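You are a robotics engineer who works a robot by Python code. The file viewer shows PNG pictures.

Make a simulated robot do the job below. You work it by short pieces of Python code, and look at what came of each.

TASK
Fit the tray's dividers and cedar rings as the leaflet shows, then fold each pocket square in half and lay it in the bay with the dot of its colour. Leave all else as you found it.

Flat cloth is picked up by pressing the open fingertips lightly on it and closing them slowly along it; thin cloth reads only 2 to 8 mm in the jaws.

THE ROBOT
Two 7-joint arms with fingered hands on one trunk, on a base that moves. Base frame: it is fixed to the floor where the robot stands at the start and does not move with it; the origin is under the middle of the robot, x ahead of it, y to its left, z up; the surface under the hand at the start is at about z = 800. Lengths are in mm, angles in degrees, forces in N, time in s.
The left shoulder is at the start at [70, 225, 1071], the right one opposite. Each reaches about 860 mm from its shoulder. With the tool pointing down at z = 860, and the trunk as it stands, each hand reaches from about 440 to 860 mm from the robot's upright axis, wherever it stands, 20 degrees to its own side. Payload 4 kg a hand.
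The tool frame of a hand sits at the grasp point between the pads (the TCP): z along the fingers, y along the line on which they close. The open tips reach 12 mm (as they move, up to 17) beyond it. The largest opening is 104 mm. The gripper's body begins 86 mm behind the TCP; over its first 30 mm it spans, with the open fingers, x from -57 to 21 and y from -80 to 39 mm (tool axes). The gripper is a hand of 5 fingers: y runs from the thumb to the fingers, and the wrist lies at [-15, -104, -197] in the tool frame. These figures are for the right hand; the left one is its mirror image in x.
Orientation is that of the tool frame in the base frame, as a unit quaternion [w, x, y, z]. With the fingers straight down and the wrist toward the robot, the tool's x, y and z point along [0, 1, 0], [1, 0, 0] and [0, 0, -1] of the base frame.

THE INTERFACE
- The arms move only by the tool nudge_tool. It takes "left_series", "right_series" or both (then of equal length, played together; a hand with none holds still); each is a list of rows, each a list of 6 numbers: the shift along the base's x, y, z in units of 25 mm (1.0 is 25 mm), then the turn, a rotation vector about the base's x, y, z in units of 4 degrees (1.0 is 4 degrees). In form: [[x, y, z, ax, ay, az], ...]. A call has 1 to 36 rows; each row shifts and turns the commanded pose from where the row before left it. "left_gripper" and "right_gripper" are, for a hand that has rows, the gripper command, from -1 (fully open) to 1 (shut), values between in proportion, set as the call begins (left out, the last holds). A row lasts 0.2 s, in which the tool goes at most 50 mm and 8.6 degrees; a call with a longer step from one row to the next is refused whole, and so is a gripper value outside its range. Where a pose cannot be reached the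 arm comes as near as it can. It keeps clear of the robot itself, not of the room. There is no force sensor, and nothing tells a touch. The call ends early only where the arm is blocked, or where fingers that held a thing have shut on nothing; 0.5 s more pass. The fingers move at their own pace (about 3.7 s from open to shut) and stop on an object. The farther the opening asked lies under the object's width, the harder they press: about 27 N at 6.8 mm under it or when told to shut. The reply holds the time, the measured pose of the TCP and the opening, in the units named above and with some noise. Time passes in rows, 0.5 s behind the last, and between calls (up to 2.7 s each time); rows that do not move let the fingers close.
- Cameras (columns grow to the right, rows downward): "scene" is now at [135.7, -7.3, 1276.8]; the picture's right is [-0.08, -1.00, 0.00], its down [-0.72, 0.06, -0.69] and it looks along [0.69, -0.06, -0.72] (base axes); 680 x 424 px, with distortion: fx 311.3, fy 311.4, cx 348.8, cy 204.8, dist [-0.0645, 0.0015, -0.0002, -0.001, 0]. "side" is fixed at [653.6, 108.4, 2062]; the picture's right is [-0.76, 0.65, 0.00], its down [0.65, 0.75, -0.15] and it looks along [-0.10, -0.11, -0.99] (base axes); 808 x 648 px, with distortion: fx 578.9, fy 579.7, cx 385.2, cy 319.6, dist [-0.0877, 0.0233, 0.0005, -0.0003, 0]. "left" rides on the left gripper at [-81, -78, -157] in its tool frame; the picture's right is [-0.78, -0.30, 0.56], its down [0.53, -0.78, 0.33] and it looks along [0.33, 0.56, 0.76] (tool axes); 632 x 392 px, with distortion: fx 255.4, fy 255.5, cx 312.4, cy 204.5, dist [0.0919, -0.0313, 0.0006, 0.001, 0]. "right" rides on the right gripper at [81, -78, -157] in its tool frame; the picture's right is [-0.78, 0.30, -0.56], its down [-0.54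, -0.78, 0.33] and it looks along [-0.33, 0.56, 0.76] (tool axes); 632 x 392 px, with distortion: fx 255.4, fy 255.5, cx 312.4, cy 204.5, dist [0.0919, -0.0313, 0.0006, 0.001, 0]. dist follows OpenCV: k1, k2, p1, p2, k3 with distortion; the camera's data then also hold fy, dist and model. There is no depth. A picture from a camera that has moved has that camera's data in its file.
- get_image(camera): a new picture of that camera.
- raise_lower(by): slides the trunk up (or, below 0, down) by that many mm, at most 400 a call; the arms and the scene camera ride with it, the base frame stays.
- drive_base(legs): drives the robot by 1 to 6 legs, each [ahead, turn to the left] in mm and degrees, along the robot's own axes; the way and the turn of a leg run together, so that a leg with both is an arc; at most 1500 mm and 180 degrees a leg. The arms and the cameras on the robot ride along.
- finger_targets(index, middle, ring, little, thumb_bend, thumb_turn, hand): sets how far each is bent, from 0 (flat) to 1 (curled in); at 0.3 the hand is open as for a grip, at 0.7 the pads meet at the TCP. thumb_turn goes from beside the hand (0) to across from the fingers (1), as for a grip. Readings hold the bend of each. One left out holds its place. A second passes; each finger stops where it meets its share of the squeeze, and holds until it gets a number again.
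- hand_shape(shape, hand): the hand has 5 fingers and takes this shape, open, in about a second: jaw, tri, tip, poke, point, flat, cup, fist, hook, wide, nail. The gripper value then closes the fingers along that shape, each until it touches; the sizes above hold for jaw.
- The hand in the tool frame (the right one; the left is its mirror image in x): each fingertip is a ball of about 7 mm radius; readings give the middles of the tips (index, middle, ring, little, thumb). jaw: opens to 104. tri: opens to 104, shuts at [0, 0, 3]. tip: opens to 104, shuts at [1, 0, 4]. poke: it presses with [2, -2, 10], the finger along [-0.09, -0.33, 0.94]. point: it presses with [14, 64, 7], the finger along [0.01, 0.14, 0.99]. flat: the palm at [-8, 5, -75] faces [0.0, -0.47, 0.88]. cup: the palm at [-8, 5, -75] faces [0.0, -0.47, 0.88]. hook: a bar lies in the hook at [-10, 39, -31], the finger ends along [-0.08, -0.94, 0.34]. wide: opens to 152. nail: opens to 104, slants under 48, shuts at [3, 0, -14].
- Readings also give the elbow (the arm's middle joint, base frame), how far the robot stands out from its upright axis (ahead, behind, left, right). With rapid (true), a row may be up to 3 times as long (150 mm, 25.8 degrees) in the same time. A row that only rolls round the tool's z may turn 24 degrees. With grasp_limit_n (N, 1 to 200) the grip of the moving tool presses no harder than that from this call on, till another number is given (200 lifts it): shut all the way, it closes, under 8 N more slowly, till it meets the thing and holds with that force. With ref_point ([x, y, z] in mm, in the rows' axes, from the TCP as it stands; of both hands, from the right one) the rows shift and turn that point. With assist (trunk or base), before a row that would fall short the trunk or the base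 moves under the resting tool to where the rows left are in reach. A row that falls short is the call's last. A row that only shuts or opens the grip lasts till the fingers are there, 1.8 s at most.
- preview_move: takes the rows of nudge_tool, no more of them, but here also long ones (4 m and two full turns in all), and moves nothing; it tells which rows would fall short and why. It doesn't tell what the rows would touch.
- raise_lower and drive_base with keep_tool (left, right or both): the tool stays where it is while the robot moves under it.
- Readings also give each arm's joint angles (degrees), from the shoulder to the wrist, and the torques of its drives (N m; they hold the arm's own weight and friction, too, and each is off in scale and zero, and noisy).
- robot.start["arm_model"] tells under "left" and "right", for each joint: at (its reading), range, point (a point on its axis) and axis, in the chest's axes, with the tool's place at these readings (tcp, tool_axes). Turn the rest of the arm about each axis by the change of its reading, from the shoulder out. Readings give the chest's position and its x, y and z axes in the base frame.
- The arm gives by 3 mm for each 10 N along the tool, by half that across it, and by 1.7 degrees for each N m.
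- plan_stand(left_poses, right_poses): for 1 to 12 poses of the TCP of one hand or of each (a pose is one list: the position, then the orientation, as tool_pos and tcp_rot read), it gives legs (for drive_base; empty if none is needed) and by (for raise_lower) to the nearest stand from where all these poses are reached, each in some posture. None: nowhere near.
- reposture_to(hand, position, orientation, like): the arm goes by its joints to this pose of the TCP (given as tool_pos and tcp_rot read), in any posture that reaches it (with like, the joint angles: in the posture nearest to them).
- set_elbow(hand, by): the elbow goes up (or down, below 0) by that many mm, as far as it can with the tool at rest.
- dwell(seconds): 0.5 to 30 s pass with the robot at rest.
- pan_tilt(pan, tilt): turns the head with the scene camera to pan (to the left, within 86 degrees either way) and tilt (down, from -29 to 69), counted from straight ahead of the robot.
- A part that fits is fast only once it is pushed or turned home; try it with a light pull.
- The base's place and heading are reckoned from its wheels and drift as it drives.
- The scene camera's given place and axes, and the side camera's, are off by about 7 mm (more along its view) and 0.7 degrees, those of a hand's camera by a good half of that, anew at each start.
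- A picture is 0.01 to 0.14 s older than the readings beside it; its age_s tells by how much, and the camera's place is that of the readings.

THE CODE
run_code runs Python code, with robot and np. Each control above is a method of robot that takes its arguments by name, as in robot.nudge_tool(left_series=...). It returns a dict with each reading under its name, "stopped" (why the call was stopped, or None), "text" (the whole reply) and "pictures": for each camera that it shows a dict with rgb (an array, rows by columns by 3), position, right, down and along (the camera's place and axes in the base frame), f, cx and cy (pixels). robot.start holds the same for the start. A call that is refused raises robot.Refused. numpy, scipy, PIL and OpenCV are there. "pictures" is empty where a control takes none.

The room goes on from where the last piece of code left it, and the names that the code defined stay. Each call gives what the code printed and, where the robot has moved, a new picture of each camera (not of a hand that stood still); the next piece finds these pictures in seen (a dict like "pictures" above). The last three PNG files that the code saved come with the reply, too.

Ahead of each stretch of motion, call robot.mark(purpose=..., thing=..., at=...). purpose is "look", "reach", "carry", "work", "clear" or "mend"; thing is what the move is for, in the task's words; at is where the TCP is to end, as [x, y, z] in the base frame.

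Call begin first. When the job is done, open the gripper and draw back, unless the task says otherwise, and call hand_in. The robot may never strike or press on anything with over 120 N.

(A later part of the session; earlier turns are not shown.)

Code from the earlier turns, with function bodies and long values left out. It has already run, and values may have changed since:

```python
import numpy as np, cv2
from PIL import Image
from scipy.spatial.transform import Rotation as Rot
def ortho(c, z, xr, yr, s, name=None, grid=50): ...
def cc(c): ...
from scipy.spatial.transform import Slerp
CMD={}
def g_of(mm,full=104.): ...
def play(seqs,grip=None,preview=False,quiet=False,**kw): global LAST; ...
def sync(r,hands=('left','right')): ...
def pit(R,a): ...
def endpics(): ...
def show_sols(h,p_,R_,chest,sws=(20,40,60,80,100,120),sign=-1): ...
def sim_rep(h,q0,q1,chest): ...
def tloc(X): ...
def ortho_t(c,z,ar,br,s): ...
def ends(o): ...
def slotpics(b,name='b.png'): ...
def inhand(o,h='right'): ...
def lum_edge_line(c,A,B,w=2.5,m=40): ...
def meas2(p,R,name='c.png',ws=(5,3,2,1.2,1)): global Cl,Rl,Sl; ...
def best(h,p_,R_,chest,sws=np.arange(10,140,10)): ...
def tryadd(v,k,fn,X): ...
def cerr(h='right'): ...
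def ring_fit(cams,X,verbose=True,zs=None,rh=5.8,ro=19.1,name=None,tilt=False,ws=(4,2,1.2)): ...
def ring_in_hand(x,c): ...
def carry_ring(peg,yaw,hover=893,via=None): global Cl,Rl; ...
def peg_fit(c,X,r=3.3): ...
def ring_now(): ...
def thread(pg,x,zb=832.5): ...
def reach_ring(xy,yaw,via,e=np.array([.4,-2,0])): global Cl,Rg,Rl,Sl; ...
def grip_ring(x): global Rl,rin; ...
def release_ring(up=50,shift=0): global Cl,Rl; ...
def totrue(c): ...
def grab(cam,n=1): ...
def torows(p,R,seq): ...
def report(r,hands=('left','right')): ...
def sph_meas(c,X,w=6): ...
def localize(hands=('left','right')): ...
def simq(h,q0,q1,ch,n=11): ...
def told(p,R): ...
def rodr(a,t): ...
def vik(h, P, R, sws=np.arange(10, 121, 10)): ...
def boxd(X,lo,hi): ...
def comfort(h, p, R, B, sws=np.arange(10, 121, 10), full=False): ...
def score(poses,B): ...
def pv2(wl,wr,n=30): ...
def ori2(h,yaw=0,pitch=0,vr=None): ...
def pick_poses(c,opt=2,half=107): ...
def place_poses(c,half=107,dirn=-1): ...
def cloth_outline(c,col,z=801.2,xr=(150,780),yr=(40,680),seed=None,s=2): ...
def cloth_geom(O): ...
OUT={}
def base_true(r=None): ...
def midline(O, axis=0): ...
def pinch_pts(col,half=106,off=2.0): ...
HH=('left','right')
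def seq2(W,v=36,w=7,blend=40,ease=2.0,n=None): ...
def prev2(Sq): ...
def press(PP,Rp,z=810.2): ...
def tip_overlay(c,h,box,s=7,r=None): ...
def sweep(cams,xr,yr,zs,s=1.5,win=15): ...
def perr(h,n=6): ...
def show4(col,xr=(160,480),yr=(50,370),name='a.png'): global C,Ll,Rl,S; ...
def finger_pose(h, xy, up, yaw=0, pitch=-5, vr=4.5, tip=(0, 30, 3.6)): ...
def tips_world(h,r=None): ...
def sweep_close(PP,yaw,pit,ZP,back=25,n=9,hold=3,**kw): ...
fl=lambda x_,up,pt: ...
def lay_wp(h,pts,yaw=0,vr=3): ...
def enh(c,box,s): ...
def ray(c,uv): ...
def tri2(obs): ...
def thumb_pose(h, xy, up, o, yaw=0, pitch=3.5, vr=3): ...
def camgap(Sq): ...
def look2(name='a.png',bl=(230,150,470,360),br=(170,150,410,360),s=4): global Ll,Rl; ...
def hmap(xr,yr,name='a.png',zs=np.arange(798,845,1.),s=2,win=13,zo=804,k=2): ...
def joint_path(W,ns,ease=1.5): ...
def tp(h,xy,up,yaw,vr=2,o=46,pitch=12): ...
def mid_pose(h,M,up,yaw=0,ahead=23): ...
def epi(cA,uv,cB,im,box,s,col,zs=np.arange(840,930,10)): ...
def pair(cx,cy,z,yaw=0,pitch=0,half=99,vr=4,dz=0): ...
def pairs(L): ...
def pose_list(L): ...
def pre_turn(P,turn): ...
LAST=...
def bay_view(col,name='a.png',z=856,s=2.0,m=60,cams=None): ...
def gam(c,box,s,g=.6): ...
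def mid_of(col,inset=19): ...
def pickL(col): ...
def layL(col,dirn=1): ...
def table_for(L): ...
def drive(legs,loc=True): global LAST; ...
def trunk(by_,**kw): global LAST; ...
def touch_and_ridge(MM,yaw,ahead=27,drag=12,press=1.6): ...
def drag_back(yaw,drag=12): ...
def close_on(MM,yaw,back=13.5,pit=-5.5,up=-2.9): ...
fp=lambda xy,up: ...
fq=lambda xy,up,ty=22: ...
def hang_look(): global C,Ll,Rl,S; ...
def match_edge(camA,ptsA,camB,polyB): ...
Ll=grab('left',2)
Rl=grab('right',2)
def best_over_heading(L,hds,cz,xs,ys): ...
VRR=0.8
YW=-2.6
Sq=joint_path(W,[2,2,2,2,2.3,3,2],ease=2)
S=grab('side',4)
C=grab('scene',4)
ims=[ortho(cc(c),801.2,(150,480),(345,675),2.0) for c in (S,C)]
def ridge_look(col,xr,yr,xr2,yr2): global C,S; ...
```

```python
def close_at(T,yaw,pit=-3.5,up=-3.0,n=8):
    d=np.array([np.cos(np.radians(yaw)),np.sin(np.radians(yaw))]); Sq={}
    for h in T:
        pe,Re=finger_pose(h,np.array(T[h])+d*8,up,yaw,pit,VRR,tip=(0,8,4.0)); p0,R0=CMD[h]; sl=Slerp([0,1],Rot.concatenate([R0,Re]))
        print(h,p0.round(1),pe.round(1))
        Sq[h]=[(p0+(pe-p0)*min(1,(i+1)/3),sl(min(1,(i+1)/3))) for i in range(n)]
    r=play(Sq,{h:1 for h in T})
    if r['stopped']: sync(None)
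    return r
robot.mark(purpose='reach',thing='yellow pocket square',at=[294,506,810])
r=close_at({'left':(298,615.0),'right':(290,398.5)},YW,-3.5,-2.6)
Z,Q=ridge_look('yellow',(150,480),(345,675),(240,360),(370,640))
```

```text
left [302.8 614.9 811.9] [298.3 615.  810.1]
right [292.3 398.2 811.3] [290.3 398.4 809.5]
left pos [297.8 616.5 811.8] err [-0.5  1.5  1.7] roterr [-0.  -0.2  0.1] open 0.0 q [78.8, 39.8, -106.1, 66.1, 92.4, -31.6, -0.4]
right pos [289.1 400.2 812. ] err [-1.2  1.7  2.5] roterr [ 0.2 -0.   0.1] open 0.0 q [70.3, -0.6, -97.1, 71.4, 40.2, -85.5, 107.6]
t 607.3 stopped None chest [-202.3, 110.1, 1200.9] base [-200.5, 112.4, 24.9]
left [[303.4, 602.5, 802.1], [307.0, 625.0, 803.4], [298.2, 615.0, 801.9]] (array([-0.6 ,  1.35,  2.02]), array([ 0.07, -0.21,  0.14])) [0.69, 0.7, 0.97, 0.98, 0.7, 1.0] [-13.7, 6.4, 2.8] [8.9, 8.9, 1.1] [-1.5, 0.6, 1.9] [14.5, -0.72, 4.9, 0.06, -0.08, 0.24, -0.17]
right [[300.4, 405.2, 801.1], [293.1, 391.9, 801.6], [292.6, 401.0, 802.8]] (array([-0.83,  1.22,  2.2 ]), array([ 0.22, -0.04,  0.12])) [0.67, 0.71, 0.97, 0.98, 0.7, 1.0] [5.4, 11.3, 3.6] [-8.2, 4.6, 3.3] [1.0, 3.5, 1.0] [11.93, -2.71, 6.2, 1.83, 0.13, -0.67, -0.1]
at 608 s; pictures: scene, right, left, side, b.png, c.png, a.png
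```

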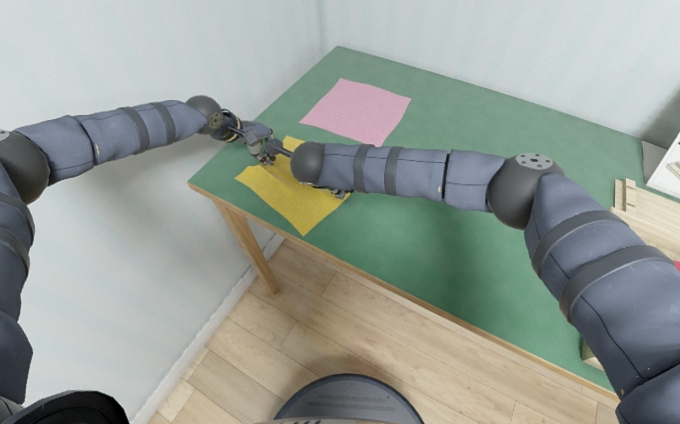

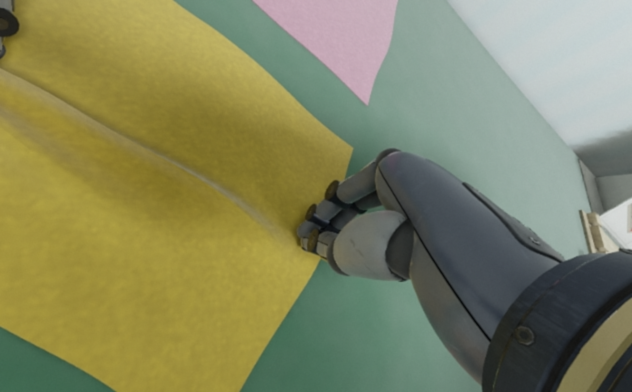

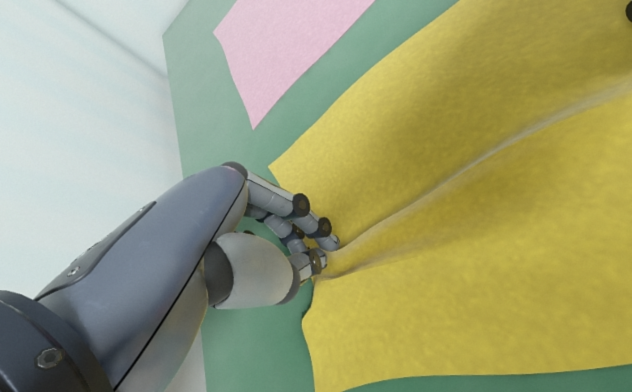

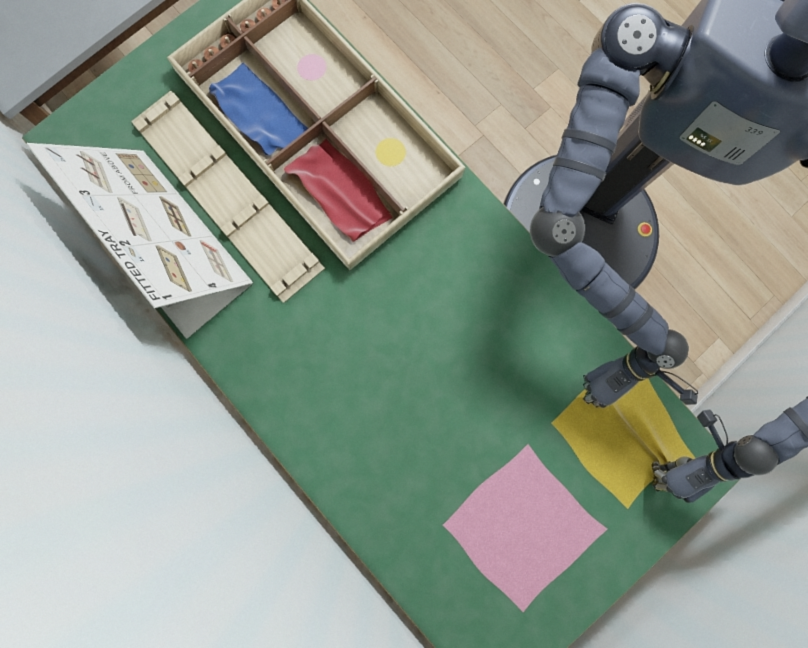

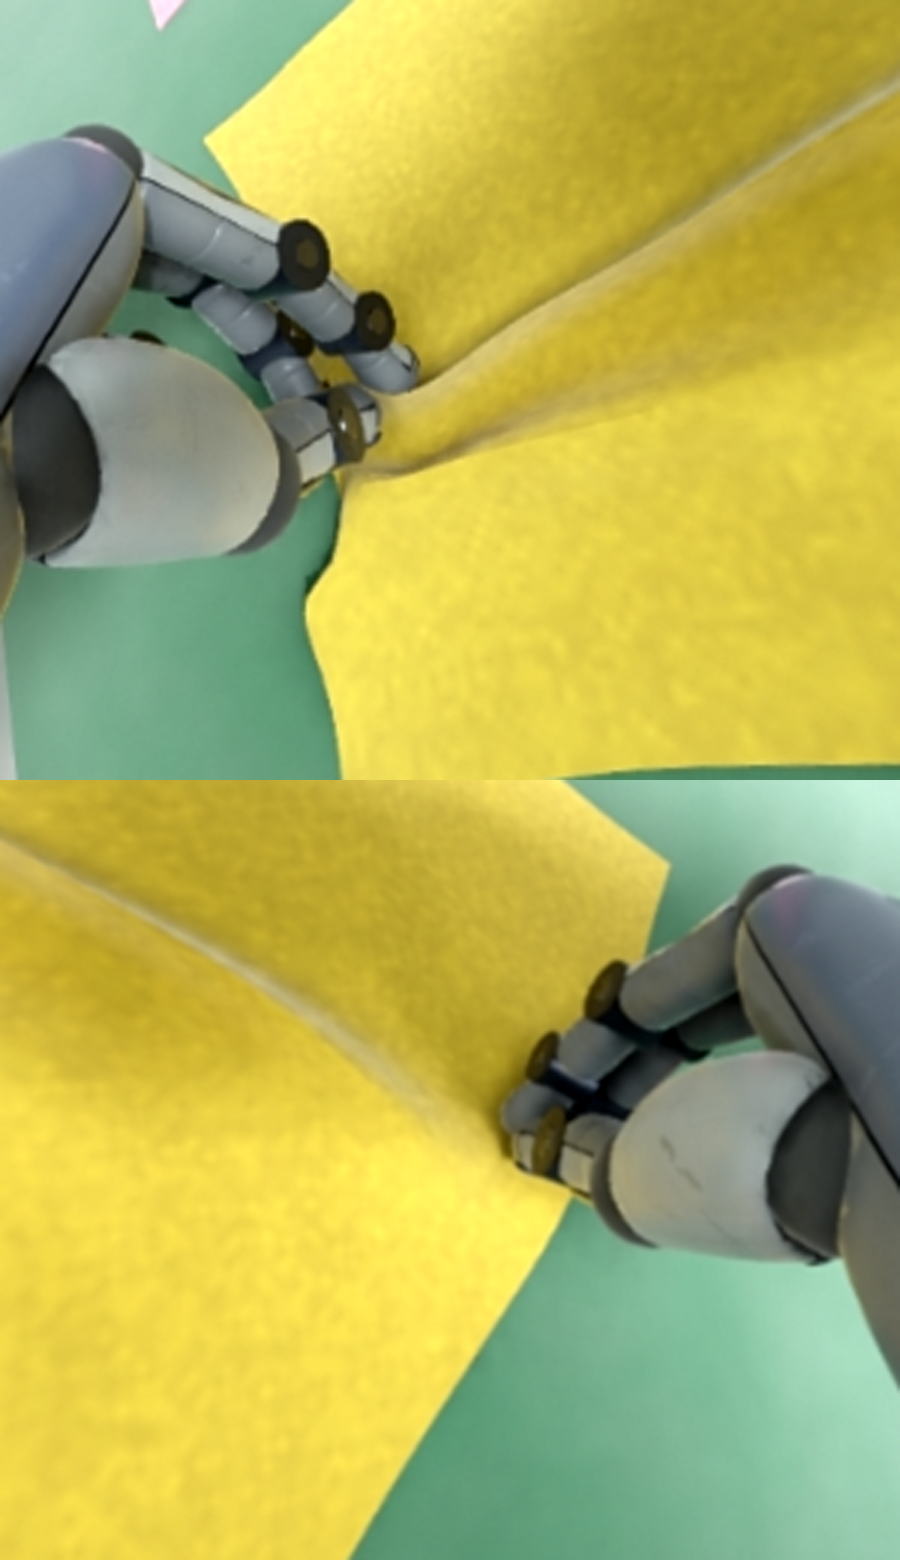

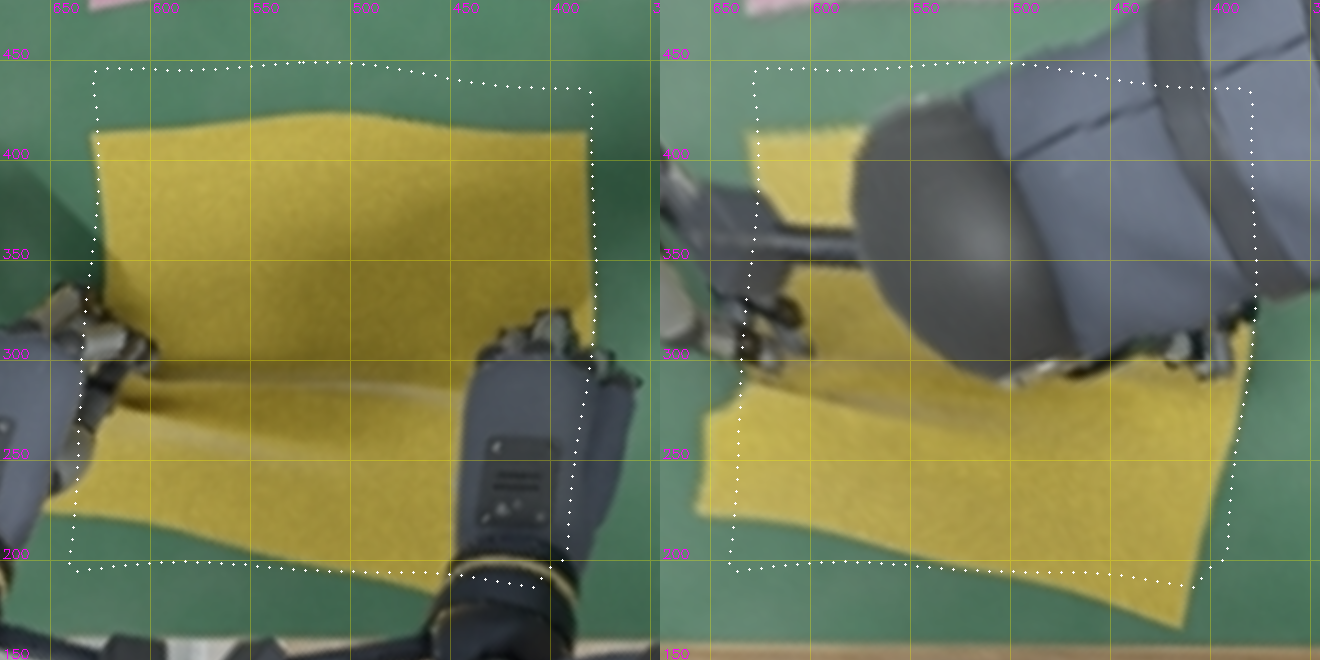

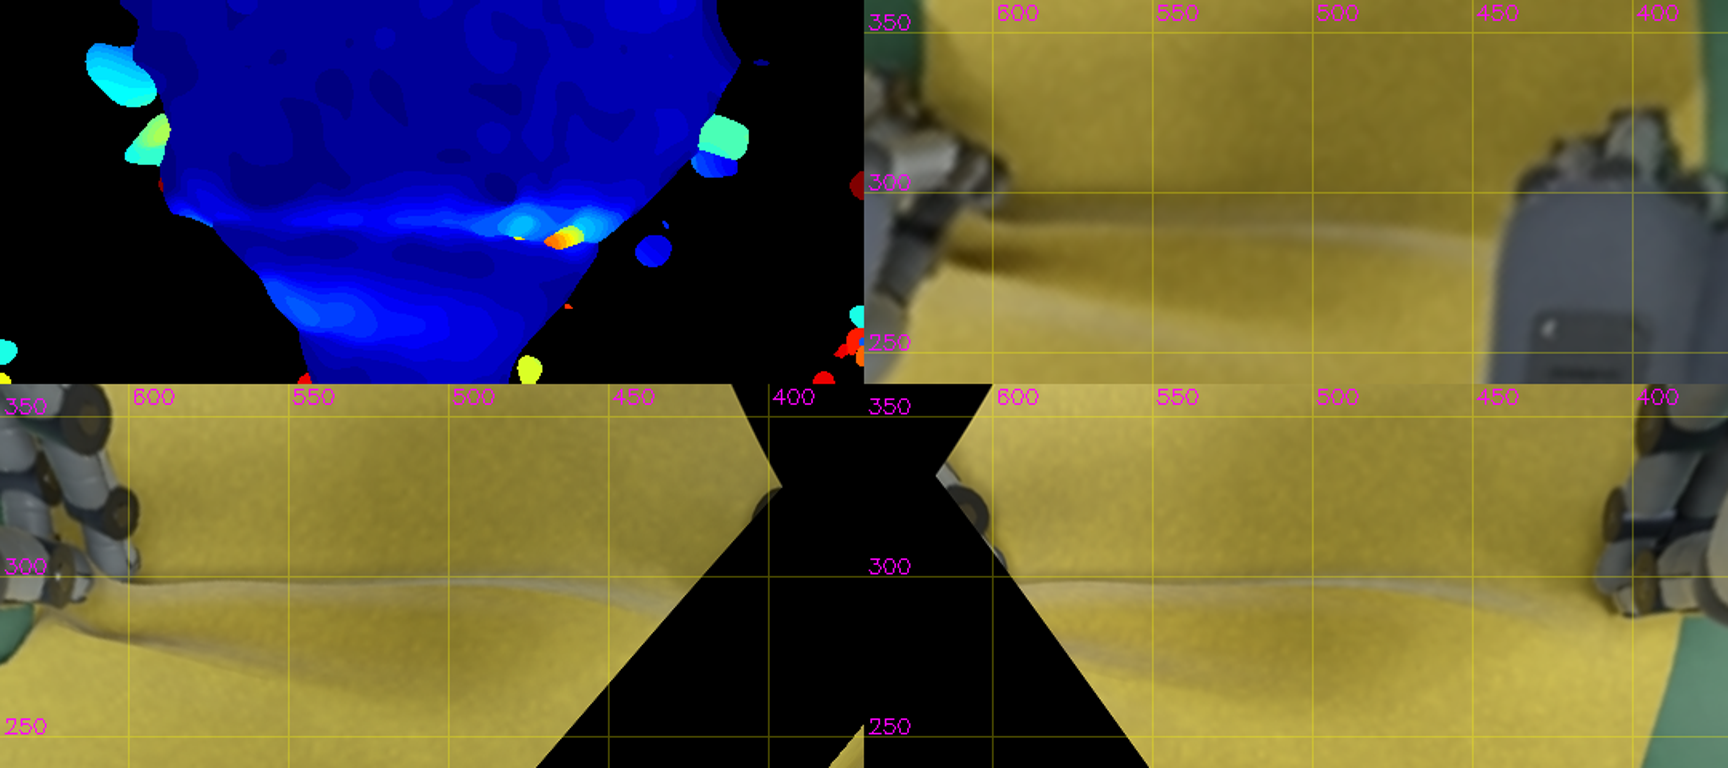

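```python
robot.mark(purpose='mend',thing='yellow pocket square',at=[291,405,810])
d=np.array([np.cos(np.radians(YW)),np.sin(np.radians(YW))])
def lev(h,T,up,pit=-0.5,yaw=None):
    yaw=YW if yaw is None else yaw; d=np.array([np.cos(np.radians(yaw)),np.sin(np.radians(yaw))])
    return finger_pose(h,np.array(T)+d*35,up,yaw,pit,VRR,tip=(0,35,4.1))
p0,R0=CMD['right']
W={'right':[(p0+[0,0,9],R0),lev('right',(291,405),9),lev('right',(291,405),4),lev('right',(291,405),-2.0)]}
Sq=joint_path(W,[1.2,6,2,2],ease=.6); print([a[0].round(1).tolist() for a in Sq['right']])
print(camgap({'left':[tuple(CMD['left'])]*len(Sq['right']),'right':Sq['right']}))
r=play(Sq,{'right':g_of(56)})
Z,Q=ridge_look('yellow',(150,480),(345,675),(240,360),(370,640))
```

```text
[[290.3, 398.4, 815.4], [290.3, 399.0, 818.7], [290.5, 400.1, 819.1], [290.6, 401.1, 819.5], [290.7, 402.2, 819.9], [290.8, 403.2, 820.3], [291.0, 404.2, 820.7], [291.0, 404.9, 820.1], [291.0, 404.9, 817.8], [291.0, 404.9, 815.3], [291.0, 404.9, 812.4], [291.0, 404.9, 810.0]]
[24, 24, 23, 22, 21, 20, 19, 18, 18, 18, 18, 18]
right pos [290.3 404.8 812.1] err [-0.7 -0.2  2.1] roterr [-0.1  0.1  0. ] open 56.8 q [66.0, -1.9, -92.3, 70.1, 32.0, -88.8, 105.2]
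t 610.2 stopped None chest [-202.3, 109.9, 1201.8] base [-200.5, 112.4, 24.9]
left [[303.3, 602.2, 802.2], [306.9, 624.7, 803.4], [298.8, 614.7, 802.7]] (array([-0.61,  1.24,  2.06]), array([ 0.04, -0.2 ,  0.12])) [0.69, 0.7, 1.0, 1.0, 0.7, 1.0] [-13.7, 6.4, 2.8] [8.9, 8.9, 1.1] [-1.5, 1.3, 1.1] [14.46, -0.98, 4.7, -0.41, -0.2, 0.37, -0.19]
right [[326.2, 412.2, 800.9], [324.8, 394.8, 799.9], [254.7, 406.5, 801.6]] (array([-0.51, -0.31,  1.78]), array([-0.08,  0.03, -0.  ])) [0.48, 0.48, 0.95, 0.96, 0.47, 1.0] [9.0, 35.5, 4.3] [-8.5, 34.9, 5.0] [0.1, -35.6, 2.9] [12.47, -4.16, 6.87, 2.83, -0.53, -0.14, 0.12]
at 610 s; pictures: scene, right, side, b.png, c.png, a.png
```

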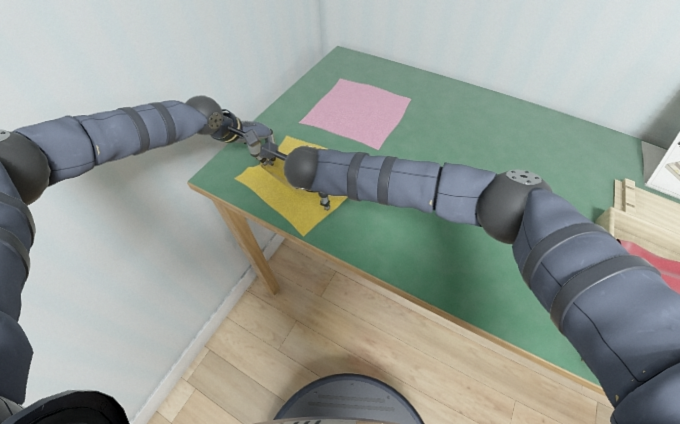

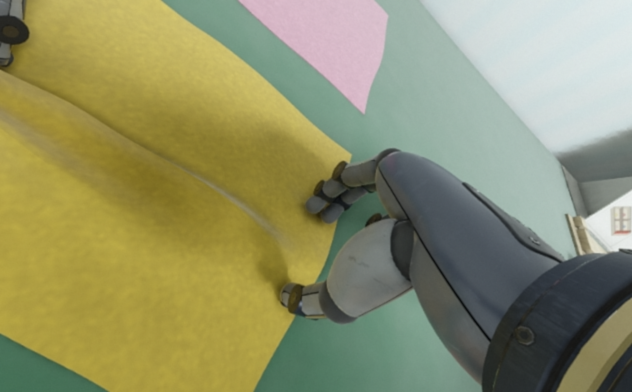

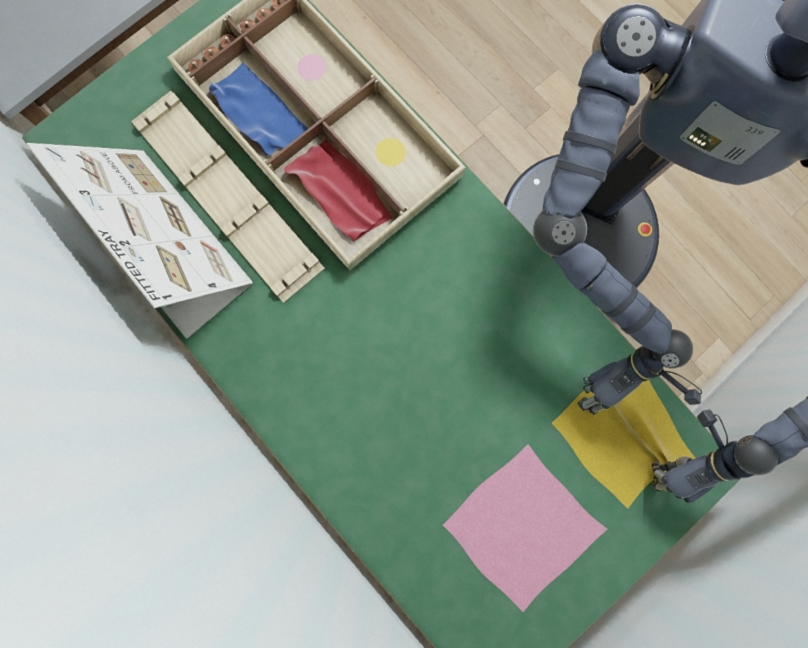

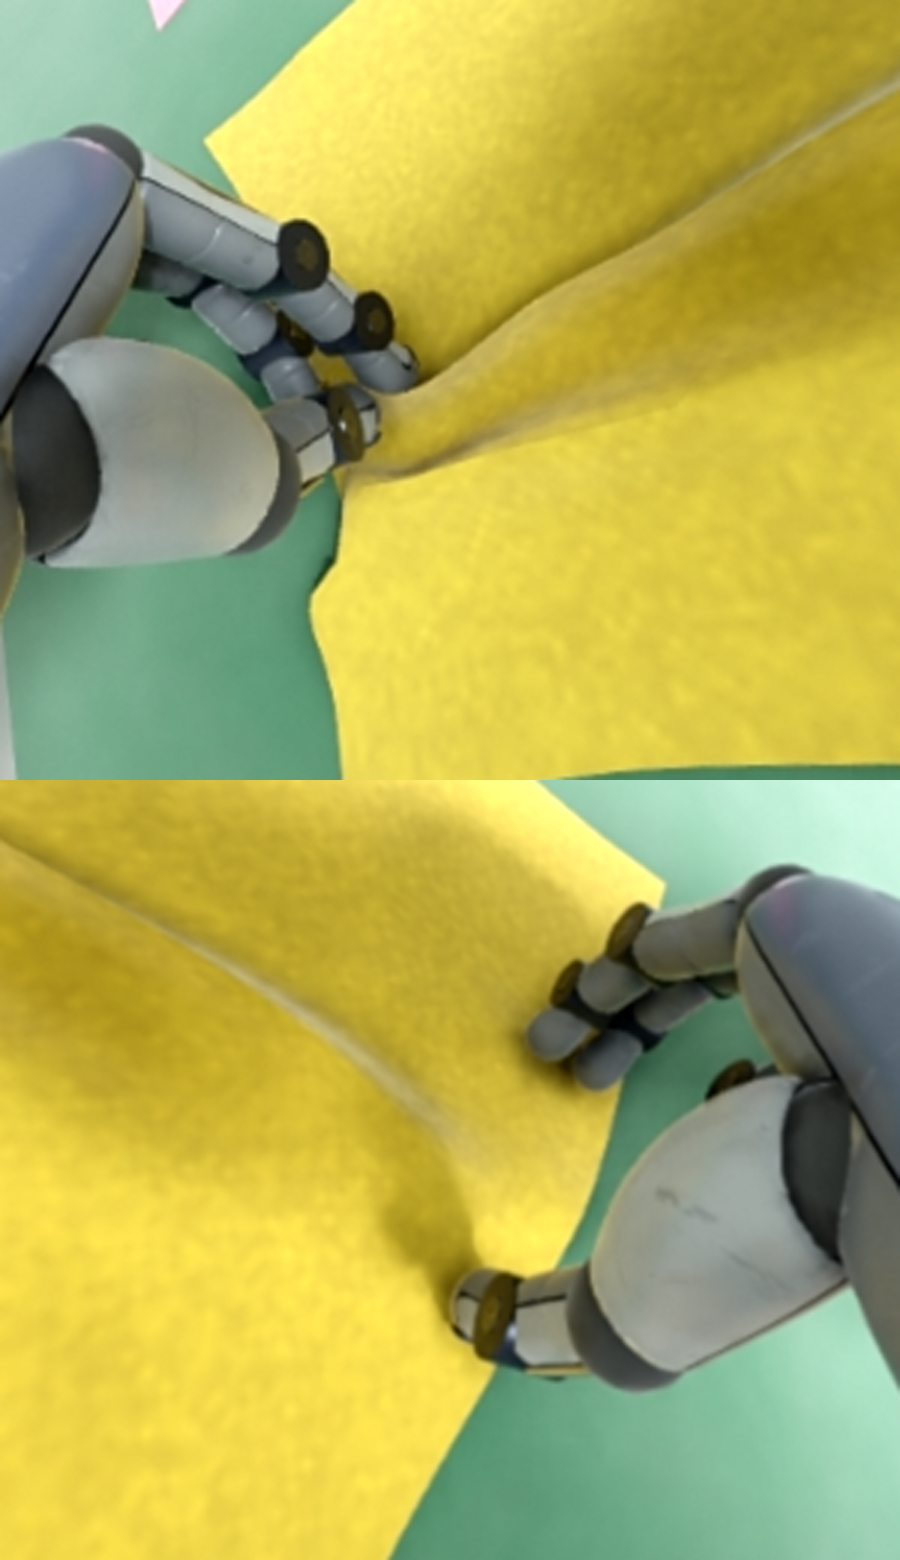

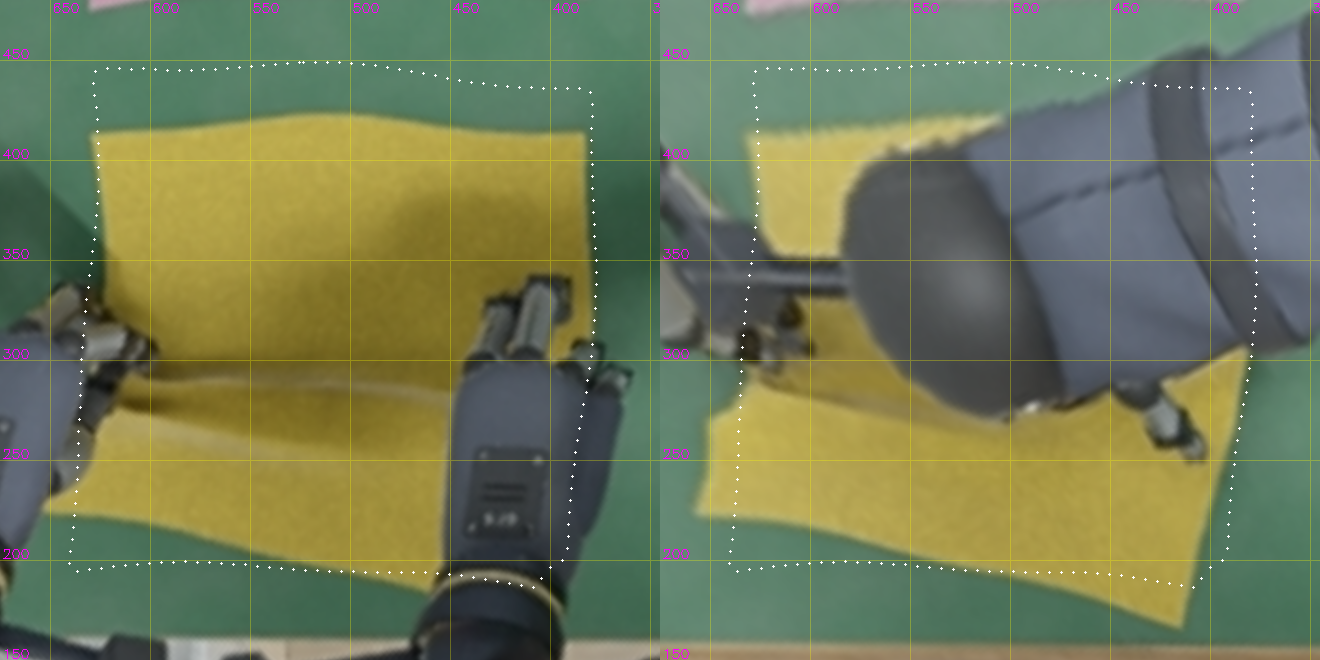

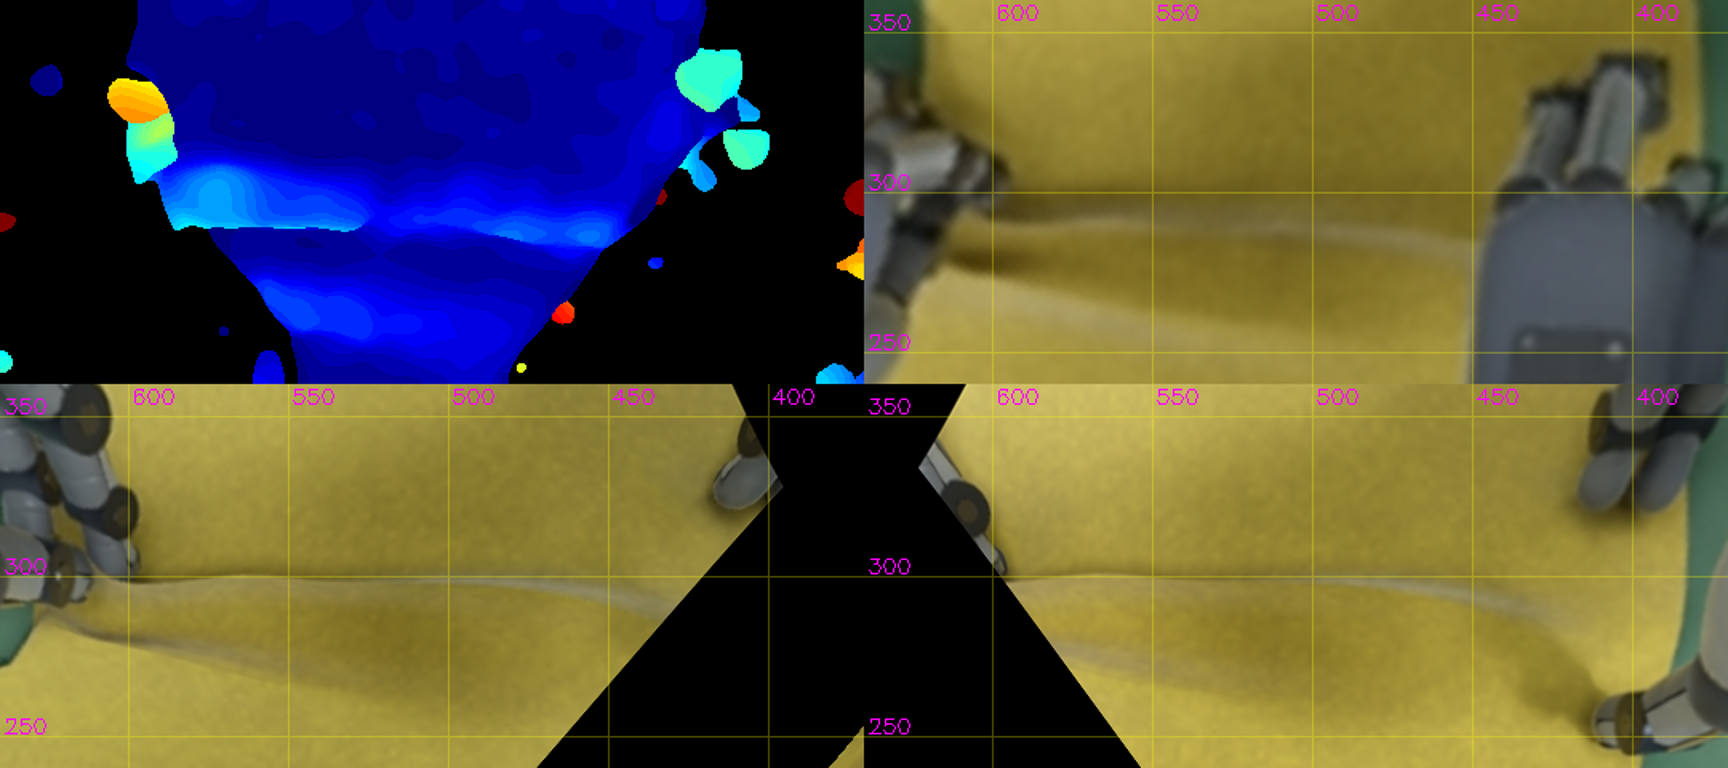

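```python
robot.mark(purpose='mend',thing='yellow pocket square',at=[292,405,809])
pe=lev('right',(292,405),-2.5,pit=0.4); print(pe[0])
r=play({'right':[pe]*7},{'right':g_of(23)})
Z,Q=ridge_look('yellow',(150,480),(345,675),(240,360),(370,640))
```

```text
[291.96966433 404.9440736  808.95515633]
right pos [291.2 405.1 810.9] err [-0.7  0.1  1.9] roterr [-0.1 -0.2  0. ] open 12.0 q [65.9, -2.2, -93.0, 70.0, 30.9, -88.9, 105.8]
t 613.0 stopped None chest [-202.4, 109.7, 1201.7] base [-200.5, 112.4, 24.9]
left [[302.4, 601.9, 801.2], [306.7, 624.8, 803.6], [298.4, 615.6, 802.0]] (array([-0.82,  1.34,  2.21]), array([ 0.08, -0.19,  0.12])) [0.69, 0.7, 1.0, 1.0, 0.7, 1.0] [-14.2, 5.8, 3.9] [8.9, 8.9, 1.1] [-0.7, 1.1, 1.9] [14.77, -1.23, 4.93, -0.2, -0.12, 0.35, -0.13]
right [[300.5, 412.7, 801.3], [306.6, 396.1, 801.1], [280.4, 405.2, 800.2]] (array([-0.48,  0.09,  1.65]), array([-0.07, -0.29,  0.05])) [0.69, 0.65, 0.98, 0.99, 0.66, 1.0] [8.0, 8.9, 3.1] [-8.3, 15.7, 3.2] [-0.4, -10.9, 2.6] [12.5, -3.22, 7.16, 2.51, -0.44, -0.08, 0.08]
at 613 s; pictures: scene, right, side, b.png, c.png, a.png
```

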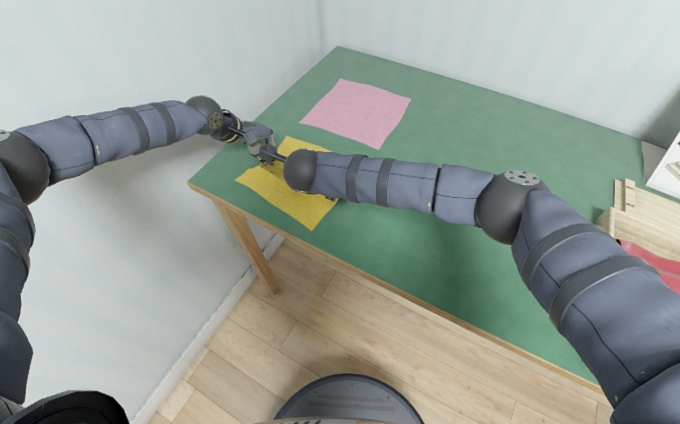

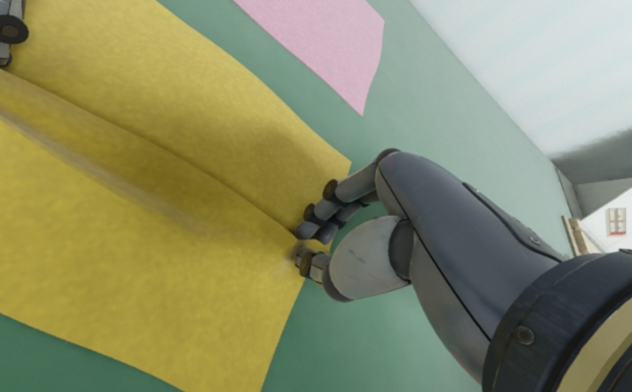

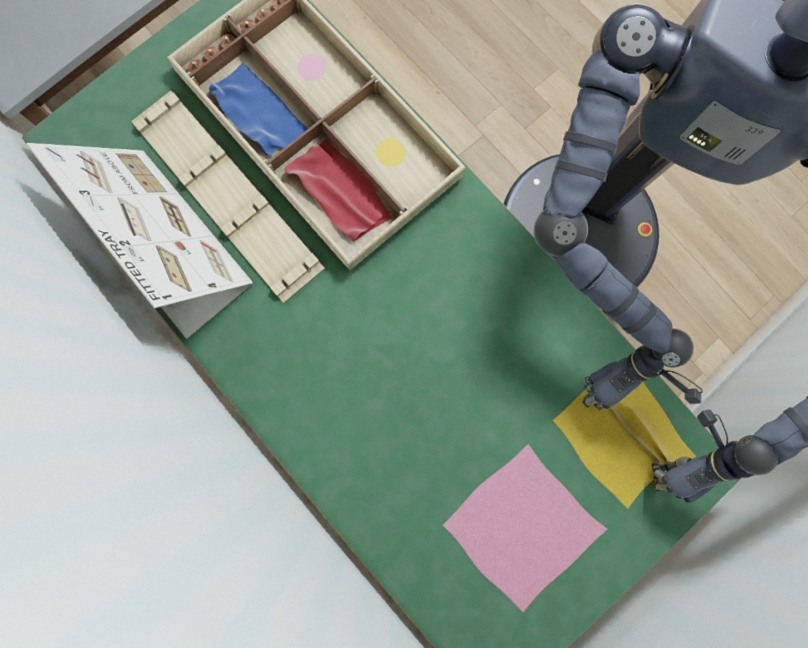

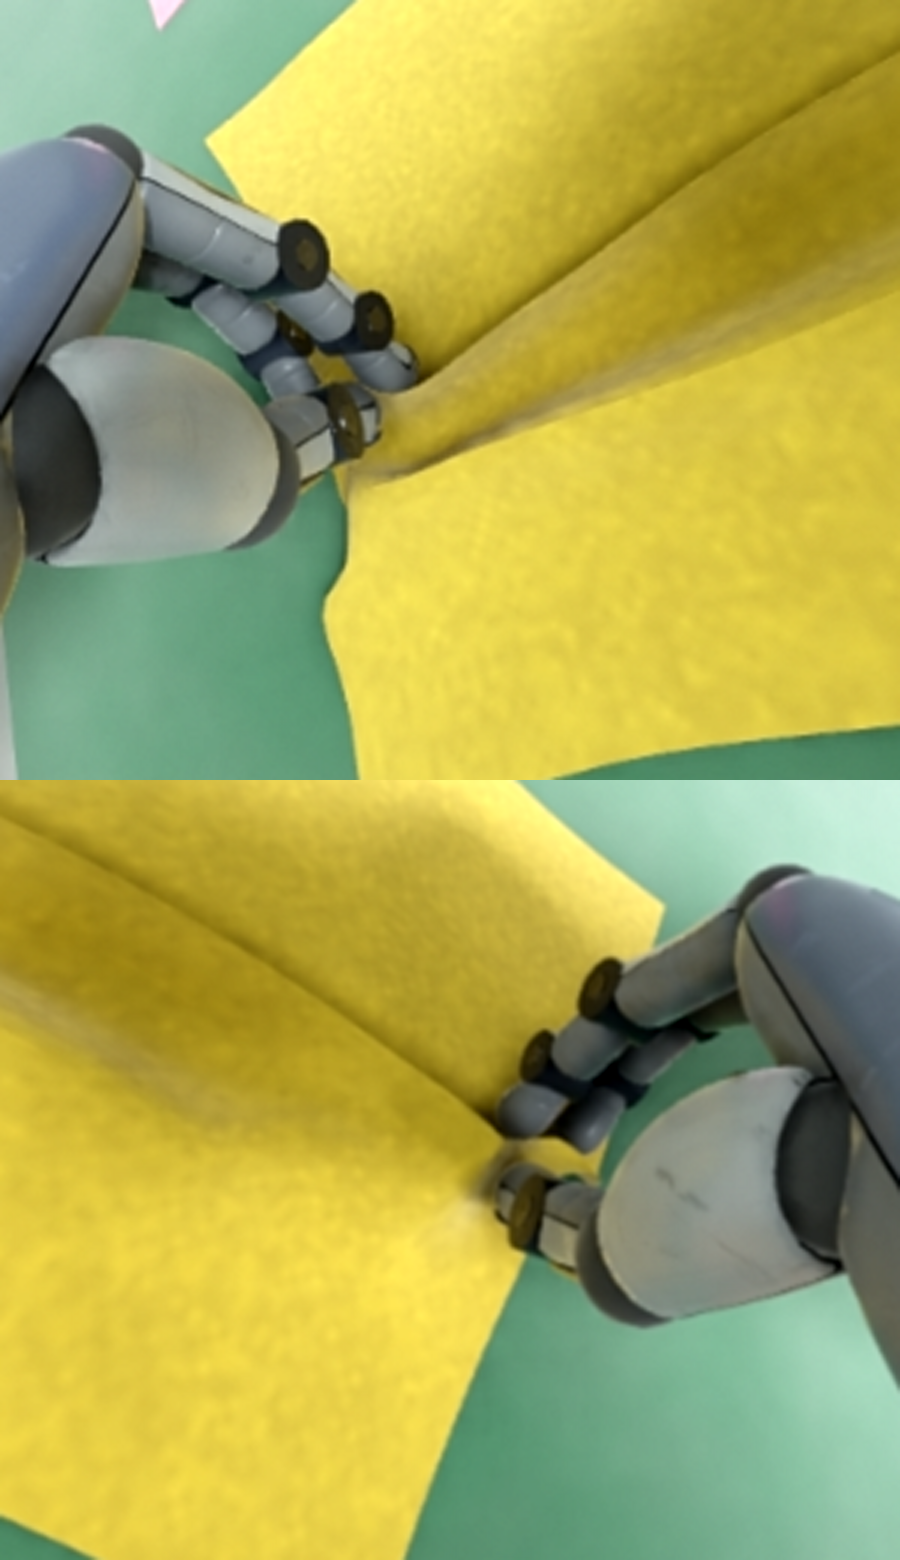

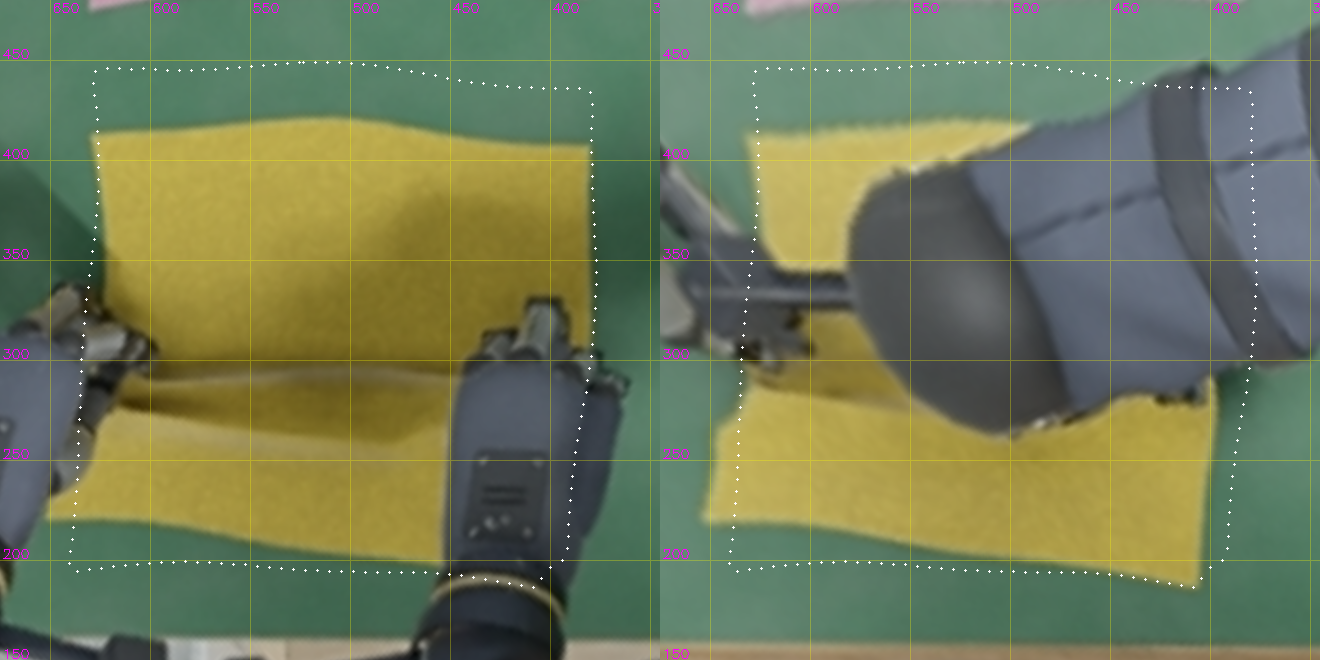

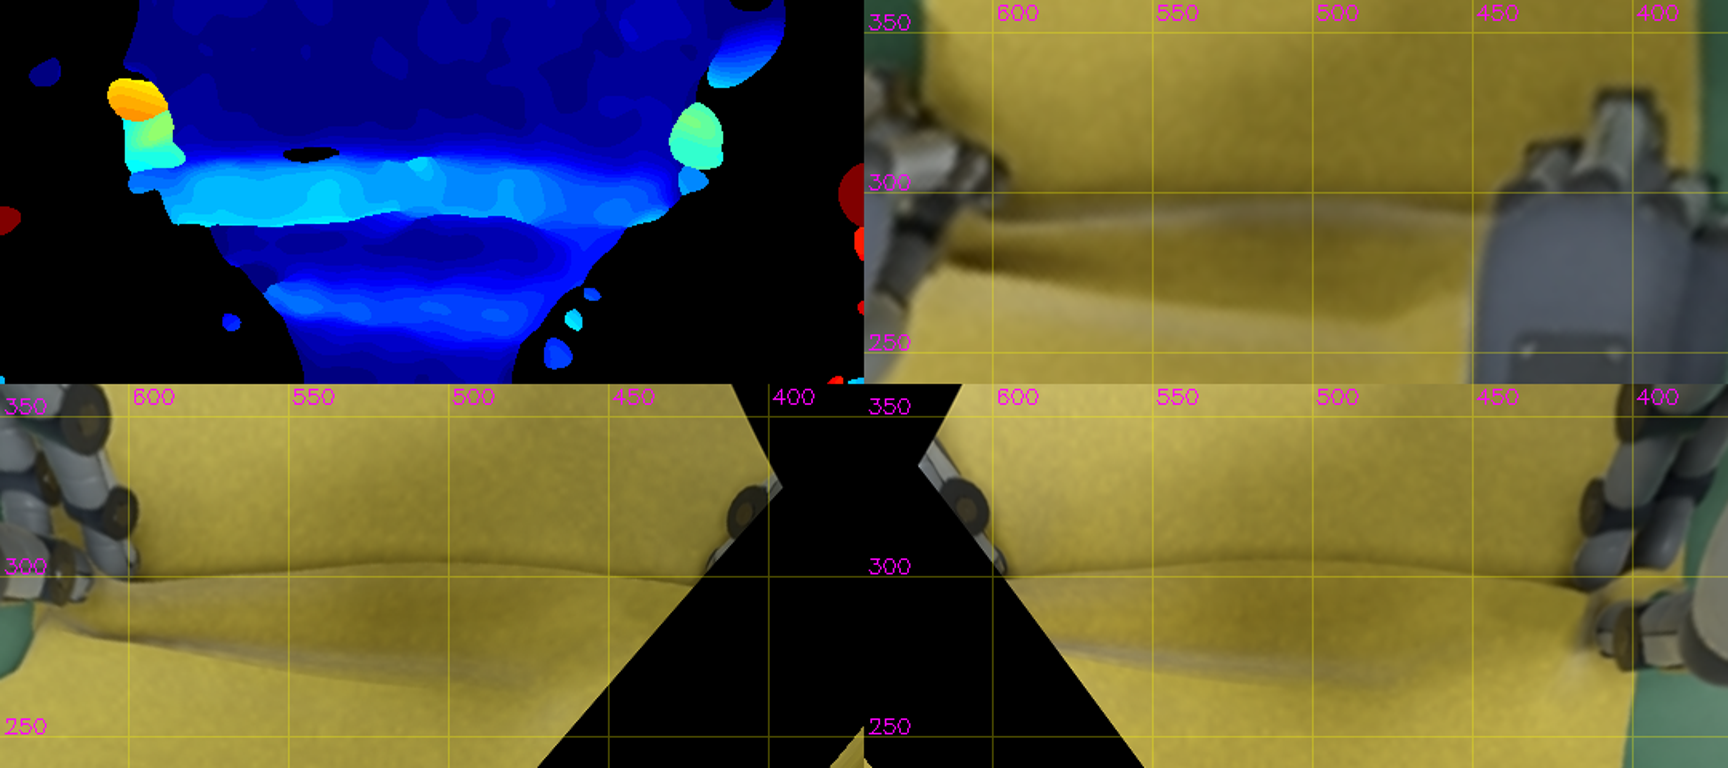

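```python
robot.mark(purpose='mend',thing='yellow pocket square',at=[292,405,810])
pe=lev('right',(292,405),-1.7,pit=0.0); print(pe[0])
r=play({'right':[pe]*5},{'right':1})
Z,Q=ridge_look('yellow',(150,480),(345,675),(240,360),(370,640))
Image.fromarray(np.hstack([gam(Ll,(270,200,370,310),8,.8),gam(Rl,(260,190,360,300),8,.8)])).save('a.png')
```

```text
[291.9974032  404.94281399 809.99960035]
right pos [291.3 405.8 810.9] err [-0.7  0.8  0.9] roterr [0.2 0.  0. ] open 3.5 q [65.8, -2.1, -92.6, 69.9, 31.3, -88.6, 105.5]
t 614.5 stopped None chest [-202.4, 109.8, 1201.7] base [-200.5, 112.4, 24.9]
left [[302.5, 601.9, 801.2], [306.8, 624.8, 803.6], [298.5, 615.6, 802.0]] (array([-0.82,  1.3 ,  2.19]), array([ 0.07, -0.19,  0.11])) [0.69, 0.7, 1.0, 1.0, 0.7, 1.0] [-14.2, 5.8, 3.9] [8.9, 8.9, 1.1] [-0.7, 1.1, 1.9] [14.85, -0.98, 4.92, -0.1, -0.11, 0.35, -0.11]
right [[298.2, 415.1, 801.7], [296.9, 393.3, 801.9], [287.0, 406.2, 801.5]] (array([-0.41,  0.66,  0.65]), array([ 0.17, -0.09,  0.02])) [0.7, 0.71, 1.0, 1.0, 0.69, 1.0] [9.6, 6.4, 2.7] [-12.2, 6.1, 2.1] [0.2, -4.3, 1.4] [12.63, -4.32, 7.16, 2.53, -0.38, -0.16, 0.0]
at 614 s; pictures: scene, right, side, b.png, c.png, a.png
```

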